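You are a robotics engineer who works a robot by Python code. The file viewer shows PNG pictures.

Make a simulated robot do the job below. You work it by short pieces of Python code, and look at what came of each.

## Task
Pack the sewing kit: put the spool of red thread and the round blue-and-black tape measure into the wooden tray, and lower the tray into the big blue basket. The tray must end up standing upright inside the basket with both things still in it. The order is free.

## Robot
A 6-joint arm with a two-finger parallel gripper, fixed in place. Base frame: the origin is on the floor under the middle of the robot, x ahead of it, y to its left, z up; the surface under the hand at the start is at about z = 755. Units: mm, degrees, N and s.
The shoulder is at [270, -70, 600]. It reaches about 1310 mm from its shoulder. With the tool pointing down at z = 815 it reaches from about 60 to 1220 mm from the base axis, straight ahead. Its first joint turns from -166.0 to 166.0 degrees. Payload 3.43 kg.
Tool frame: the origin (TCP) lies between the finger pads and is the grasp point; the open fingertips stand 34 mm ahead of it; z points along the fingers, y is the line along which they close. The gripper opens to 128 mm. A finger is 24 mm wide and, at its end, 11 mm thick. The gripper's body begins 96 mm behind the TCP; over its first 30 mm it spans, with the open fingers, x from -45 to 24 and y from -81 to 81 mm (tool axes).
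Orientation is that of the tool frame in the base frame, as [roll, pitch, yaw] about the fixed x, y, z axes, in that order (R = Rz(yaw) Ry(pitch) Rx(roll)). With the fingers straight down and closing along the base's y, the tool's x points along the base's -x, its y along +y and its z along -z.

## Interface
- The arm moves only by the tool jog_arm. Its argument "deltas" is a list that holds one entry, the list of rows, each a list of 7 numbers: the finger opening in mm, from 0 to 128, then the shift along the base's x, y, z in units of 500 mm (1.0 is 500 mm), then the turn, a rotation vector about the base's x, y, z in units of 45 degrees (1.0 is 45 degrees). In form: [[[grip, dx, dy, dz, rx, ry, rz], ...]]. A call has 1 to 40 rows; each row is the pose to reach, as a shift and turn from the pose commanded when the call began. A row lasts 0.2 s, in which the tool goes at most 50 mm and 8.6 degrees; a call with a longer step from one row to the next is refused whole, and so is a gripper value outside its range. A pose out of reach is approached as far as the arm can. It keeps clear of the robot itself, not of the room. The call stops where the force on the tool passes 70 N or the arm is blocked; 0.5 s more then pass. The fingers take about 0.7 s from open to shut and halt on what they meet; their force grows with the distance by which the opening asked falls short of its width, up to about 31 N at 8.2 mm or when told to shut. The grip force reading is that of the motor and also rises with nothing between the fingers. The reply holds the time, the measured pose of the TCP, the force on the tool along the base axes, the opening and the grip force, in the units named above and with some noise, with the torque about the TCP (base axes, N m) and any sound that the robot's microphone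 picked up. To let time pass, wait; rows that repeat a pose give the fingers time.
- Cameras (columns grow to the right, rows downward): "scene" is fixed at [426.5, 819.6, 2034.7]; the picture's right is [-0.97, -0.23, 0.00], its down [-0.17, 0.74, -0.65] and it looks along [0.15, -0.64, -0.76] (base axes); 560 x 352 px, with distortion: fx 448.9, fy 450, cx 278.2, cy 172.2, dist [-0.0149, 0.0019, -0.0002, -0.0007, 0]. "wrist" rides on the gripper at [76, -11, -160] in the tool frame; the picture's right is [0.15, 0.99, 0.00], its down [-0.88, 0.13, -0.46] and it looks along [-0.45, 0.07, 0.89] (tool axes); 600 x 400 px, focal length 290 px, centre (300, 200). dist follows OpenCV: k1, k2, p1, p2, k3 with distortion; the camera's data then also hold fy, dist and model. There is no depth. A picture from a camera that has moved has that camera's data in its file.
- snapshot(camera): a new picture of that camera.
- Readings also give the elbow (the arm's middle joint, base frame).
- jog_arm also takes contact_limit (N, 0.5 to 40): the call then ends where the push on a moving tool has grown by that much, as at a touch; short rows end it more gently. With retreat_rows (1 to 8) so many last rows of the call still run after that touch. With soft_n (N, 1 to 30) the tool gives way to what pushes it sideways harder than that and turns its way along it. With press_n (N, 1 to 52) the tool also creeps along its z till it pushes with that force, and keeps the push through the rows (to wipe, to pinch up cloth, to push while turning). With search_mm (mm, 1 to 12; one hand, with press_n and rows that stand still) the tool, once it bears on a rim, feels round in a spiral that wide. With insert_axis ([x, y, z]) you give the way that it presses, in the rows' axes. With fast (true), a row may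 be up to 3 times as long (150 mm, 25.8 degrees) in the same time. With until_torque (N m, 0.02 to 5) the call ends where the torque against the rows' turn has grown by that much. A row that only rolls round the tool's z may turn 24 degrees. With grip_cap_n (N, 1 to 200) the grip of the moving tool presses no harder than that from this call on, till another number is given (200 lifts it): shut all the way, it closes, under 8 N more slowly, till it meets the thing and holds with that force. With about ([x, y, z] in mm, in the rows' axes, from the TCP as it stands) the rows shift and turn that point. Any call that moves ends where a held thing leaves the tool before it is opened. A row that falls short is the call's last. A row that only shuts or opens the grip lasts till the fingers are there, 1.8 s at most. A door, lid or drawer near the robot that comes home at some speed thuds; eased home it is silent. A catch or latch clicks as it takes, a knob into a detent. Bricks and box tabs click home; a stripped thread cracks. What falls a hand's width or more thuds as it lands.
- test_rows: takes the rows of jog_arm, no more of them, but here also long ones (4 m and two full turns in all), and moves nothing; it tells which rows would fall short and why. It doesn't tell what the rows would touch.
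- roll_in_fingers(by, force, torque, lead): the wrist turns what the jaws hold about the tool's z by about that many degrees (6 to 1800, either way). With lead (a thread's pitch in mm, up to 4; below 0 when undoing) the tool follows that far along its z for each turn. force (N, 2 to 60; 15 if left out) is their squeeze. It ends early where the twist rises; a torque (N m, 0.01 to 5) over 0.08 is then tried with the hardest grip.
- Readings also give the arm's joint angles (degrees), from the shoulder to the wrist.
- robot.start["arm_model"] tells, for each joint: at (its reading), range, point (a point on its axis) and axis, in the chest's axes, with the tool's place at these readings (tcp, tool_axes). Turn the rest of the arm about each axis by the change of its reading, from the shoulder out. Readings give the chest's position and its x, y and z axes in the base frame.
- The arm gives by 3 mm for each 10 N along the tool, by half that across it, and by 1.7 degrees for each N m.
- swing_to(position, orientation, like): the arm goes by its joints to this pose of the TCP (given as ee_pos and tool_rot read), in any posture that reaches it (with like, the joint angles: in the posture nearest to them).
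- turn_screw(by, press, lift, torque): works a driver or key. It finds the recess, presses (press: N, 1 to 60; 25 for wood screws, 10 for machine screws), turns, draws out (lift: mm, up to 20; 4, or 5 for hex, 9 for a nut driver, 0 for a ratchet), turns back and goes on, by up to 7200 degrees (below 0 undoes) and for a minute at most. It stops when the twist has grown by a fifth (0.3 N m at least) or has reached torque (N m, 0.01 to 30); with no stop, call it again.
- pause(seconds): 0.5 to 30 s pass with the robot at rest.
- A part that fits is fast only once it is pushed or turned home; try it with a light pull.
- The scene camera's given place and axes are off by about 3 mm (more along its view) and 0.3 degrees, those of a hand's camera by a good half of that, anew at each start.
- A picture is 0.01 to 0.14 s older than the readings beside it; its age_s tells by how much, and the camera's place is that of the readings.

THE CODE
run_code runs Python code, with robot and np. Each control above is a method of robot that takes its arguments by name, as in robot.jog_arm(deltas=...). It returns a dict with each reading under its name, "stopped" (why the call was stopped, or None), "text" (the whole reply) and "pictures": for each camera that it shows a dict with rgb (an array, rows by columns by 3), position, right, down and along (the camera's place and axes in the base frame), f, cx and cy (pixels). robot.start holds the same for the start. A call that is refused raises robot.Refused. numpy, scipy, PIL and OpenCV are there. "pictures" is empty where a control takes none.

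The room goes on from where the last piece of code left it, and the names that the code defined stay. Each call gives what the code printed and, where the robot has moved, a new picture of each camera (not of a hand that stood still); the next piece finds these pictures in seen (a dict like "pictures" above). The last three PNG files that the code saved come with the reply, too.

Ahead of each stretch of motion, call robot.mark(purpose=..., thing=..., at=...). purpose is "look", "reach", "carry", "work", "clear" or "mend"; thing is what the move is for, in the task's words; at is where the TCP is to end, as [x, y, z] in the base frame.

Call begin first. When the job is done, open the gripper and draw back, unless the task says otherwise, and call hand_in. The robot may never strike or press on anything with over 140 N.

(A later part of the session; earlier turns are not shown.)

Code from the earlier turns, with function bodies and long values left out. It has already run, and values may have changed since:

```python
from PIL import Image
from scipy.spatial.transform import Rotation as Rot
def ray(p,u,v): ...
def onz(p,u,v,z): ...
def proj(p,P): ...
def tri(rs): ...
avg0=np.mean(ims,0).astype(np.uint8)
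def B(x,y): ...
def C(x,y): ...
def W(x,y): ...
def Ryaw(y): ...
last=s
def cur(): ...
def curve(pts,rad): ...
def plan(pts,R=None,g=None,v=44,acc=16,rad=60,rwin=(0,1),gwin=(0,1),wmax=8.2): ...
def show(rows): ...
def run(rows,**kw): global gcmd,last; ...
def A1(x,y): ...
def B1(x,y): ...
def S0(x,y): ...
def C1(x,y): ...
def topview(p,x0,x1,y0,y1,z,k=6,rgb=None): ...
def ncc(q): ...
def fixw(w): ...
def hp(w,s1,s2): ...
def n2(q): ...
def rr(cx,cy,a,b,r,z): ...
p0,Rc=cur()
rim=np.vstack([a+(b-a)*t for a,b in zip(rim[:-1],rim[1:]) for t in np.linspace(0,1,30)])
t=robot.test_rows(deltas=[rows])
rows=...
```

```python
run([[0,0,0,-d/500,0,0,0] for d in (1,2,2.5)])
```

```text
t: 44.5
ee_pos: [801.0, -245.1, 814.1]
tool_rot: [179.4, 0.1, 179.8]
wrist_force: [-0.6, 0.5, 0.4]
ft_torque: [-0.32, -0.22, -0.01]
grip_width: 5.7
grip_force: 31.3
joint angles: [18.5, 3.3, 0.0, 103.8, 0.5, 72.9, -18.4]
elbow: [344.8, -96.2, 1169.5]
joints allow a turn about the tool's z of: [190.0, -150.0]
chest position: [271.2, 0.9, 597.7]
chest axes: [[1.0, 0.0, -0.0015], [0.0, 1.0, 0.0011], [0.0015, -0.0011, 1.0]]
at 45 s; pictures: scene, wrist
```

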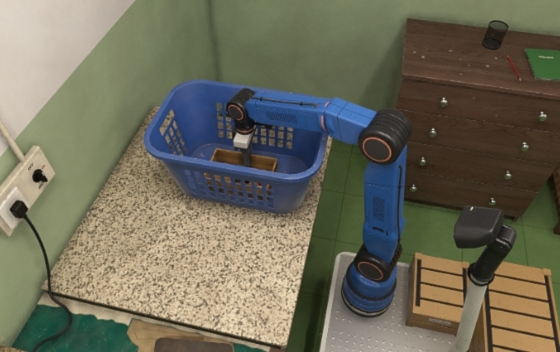

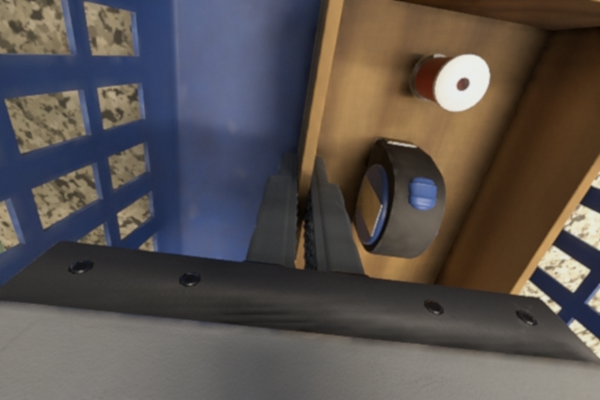

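```python
robot.mark(purpose='clear',thing='wooden tray',at=[801,-245,1120])
run([[26,0,0,0,0,0,0]])
if abs(last['grip_width']-26)<3:
    rows=plan([[801,-245,1120]],g=128,v=42,acc=11,gwin=(0.4,0.97))
    run(rows)
w=robot.snapshot(camera='wrist')['pictures']['wrist']
Image.fromarray(w['rgb']).crop((220,100,460,300)).resize((1080,900),Image.BICUBIC).save('a.png')
f=np.mean([robot.snapshot(camera='scene')['pictures']['scene']['rgb'].astype(float) for i in range(4)],0).astype(np.uint8)
Image.fromarray(np.hstack([avg0[20:330,130:350],f[20:330,130:350]])).resize((1320,930),Image.BICUBIC).save('b.png')
```

```text
t: 45.9
ee_pos: [801.4, -245.4, 814.3]
tool_rot: [179.5, 0.0, 179.8]
wrist_force: [1.0, 0.0, -0.3]
mean force: [-0.02, 0.09, -1.34]
ft_torque: [0.01, 0.0, 0.03]
grip_width: 25.7
grip_force: 0.1
joint angles: [18.4, 3.4, 0.0, 103.7, 0.4, 73.1, -18.4]
elbow: [348.8, -97.4, 1167.9]
joints allow a turn about the tool's z of: [190.0, -150.0]
chest position: [271.3, 0.8, 597.7]
chest axes: [[1.0, 0.0, -0.0016], [0.0, 1.0, 0.0011], [0.0016, -0.0011, 1.0]]
t: 48.5
ee_pos: [802.3, -243.7, 1117.0]
tool_rot: [179.7, -0.4, 179.7]
wrist_force: [0.3, -0.3, 0.0]
ft_torque: [-0.01, 0.03, 0.01]
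grip_width: 127.9
grip_force: 0.1
joint angles: [18.1, 7.2, 0.0, 62.8, 0.1, 110.4, -17.8]
elbow: [381.1, -108.7, 1159.4]
joints allow a turn about the tool's z of: [190.0, -150.0]
chest position: [271.3, 0.8, 597.7]
chest axes: [[1.0, 0.0, -0.0016], [0.0, 1.0, 0.0011], [0.0016, -0.0011, 1.0]]
at 48 s; pictures: scene, wrist, a.png, b.png
```

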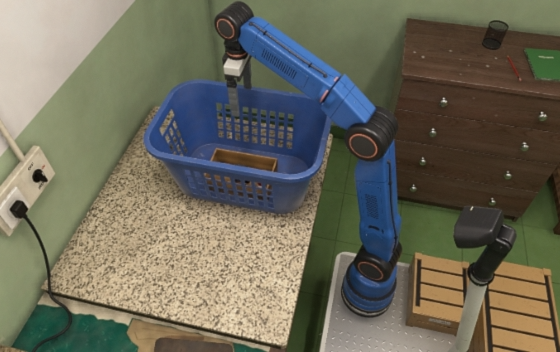

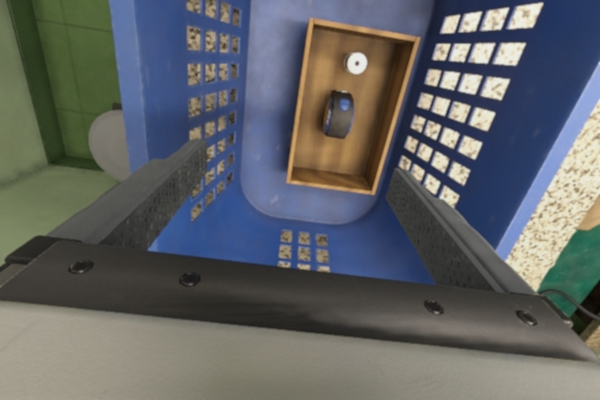

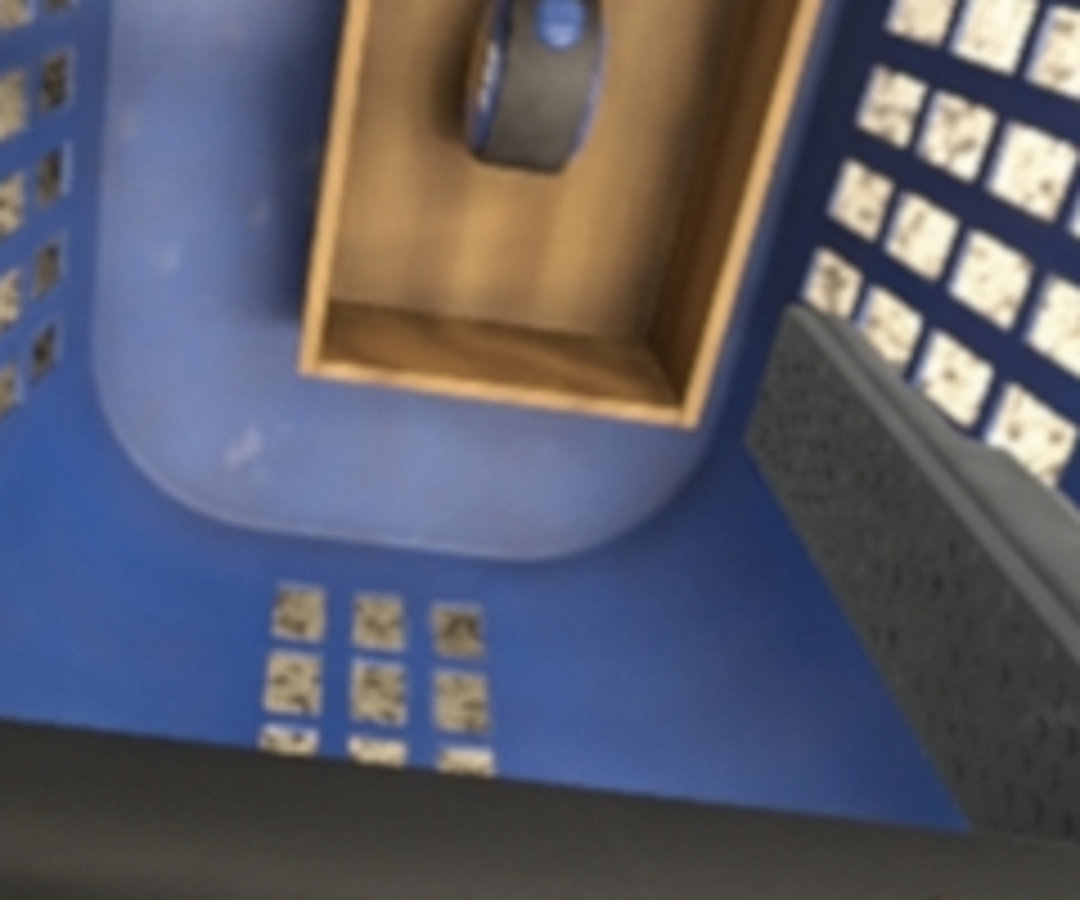

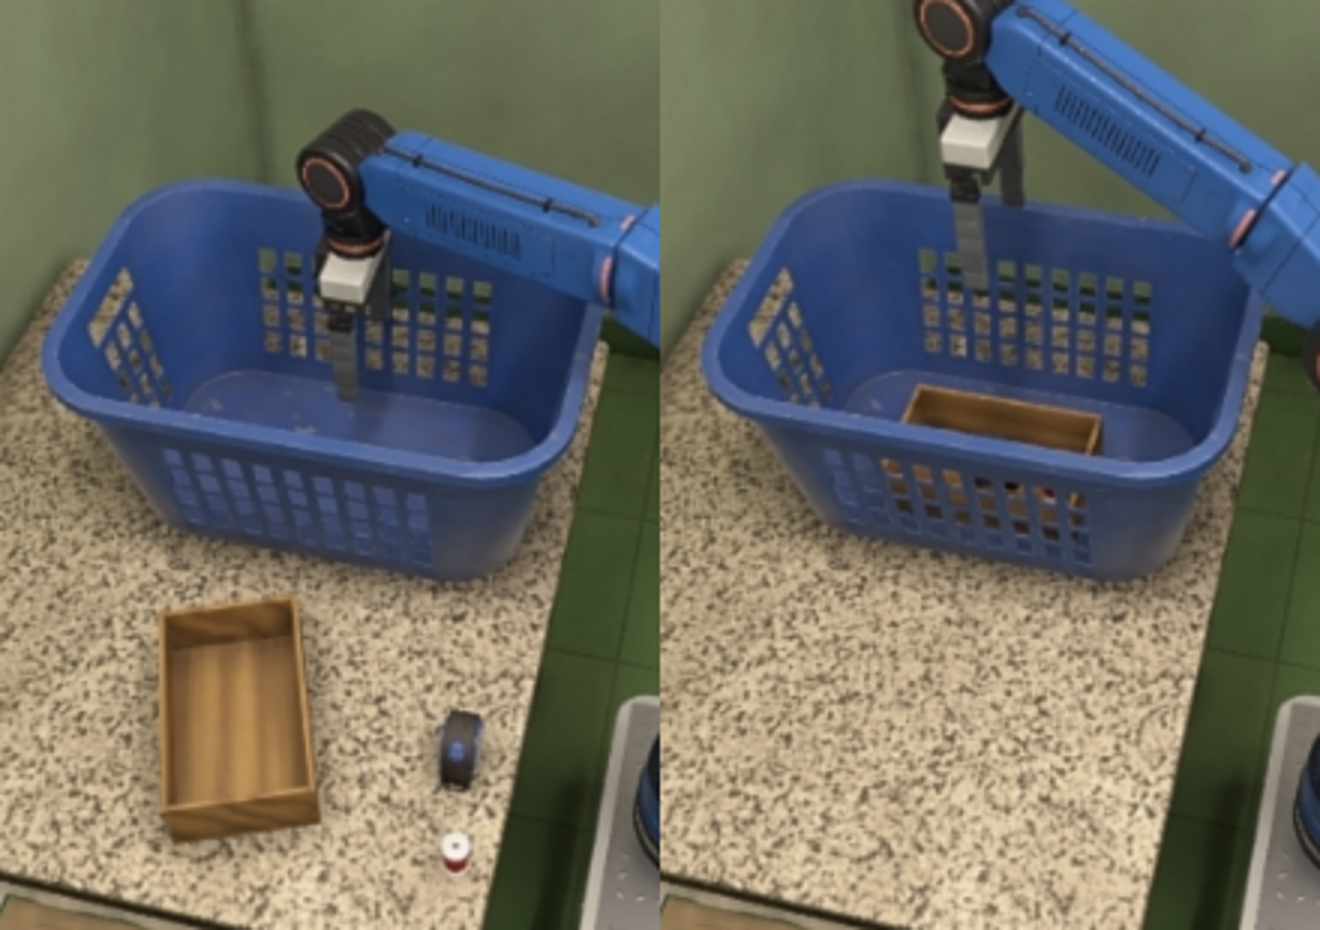

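Request:
hand_in()

```text
Handed in.
```

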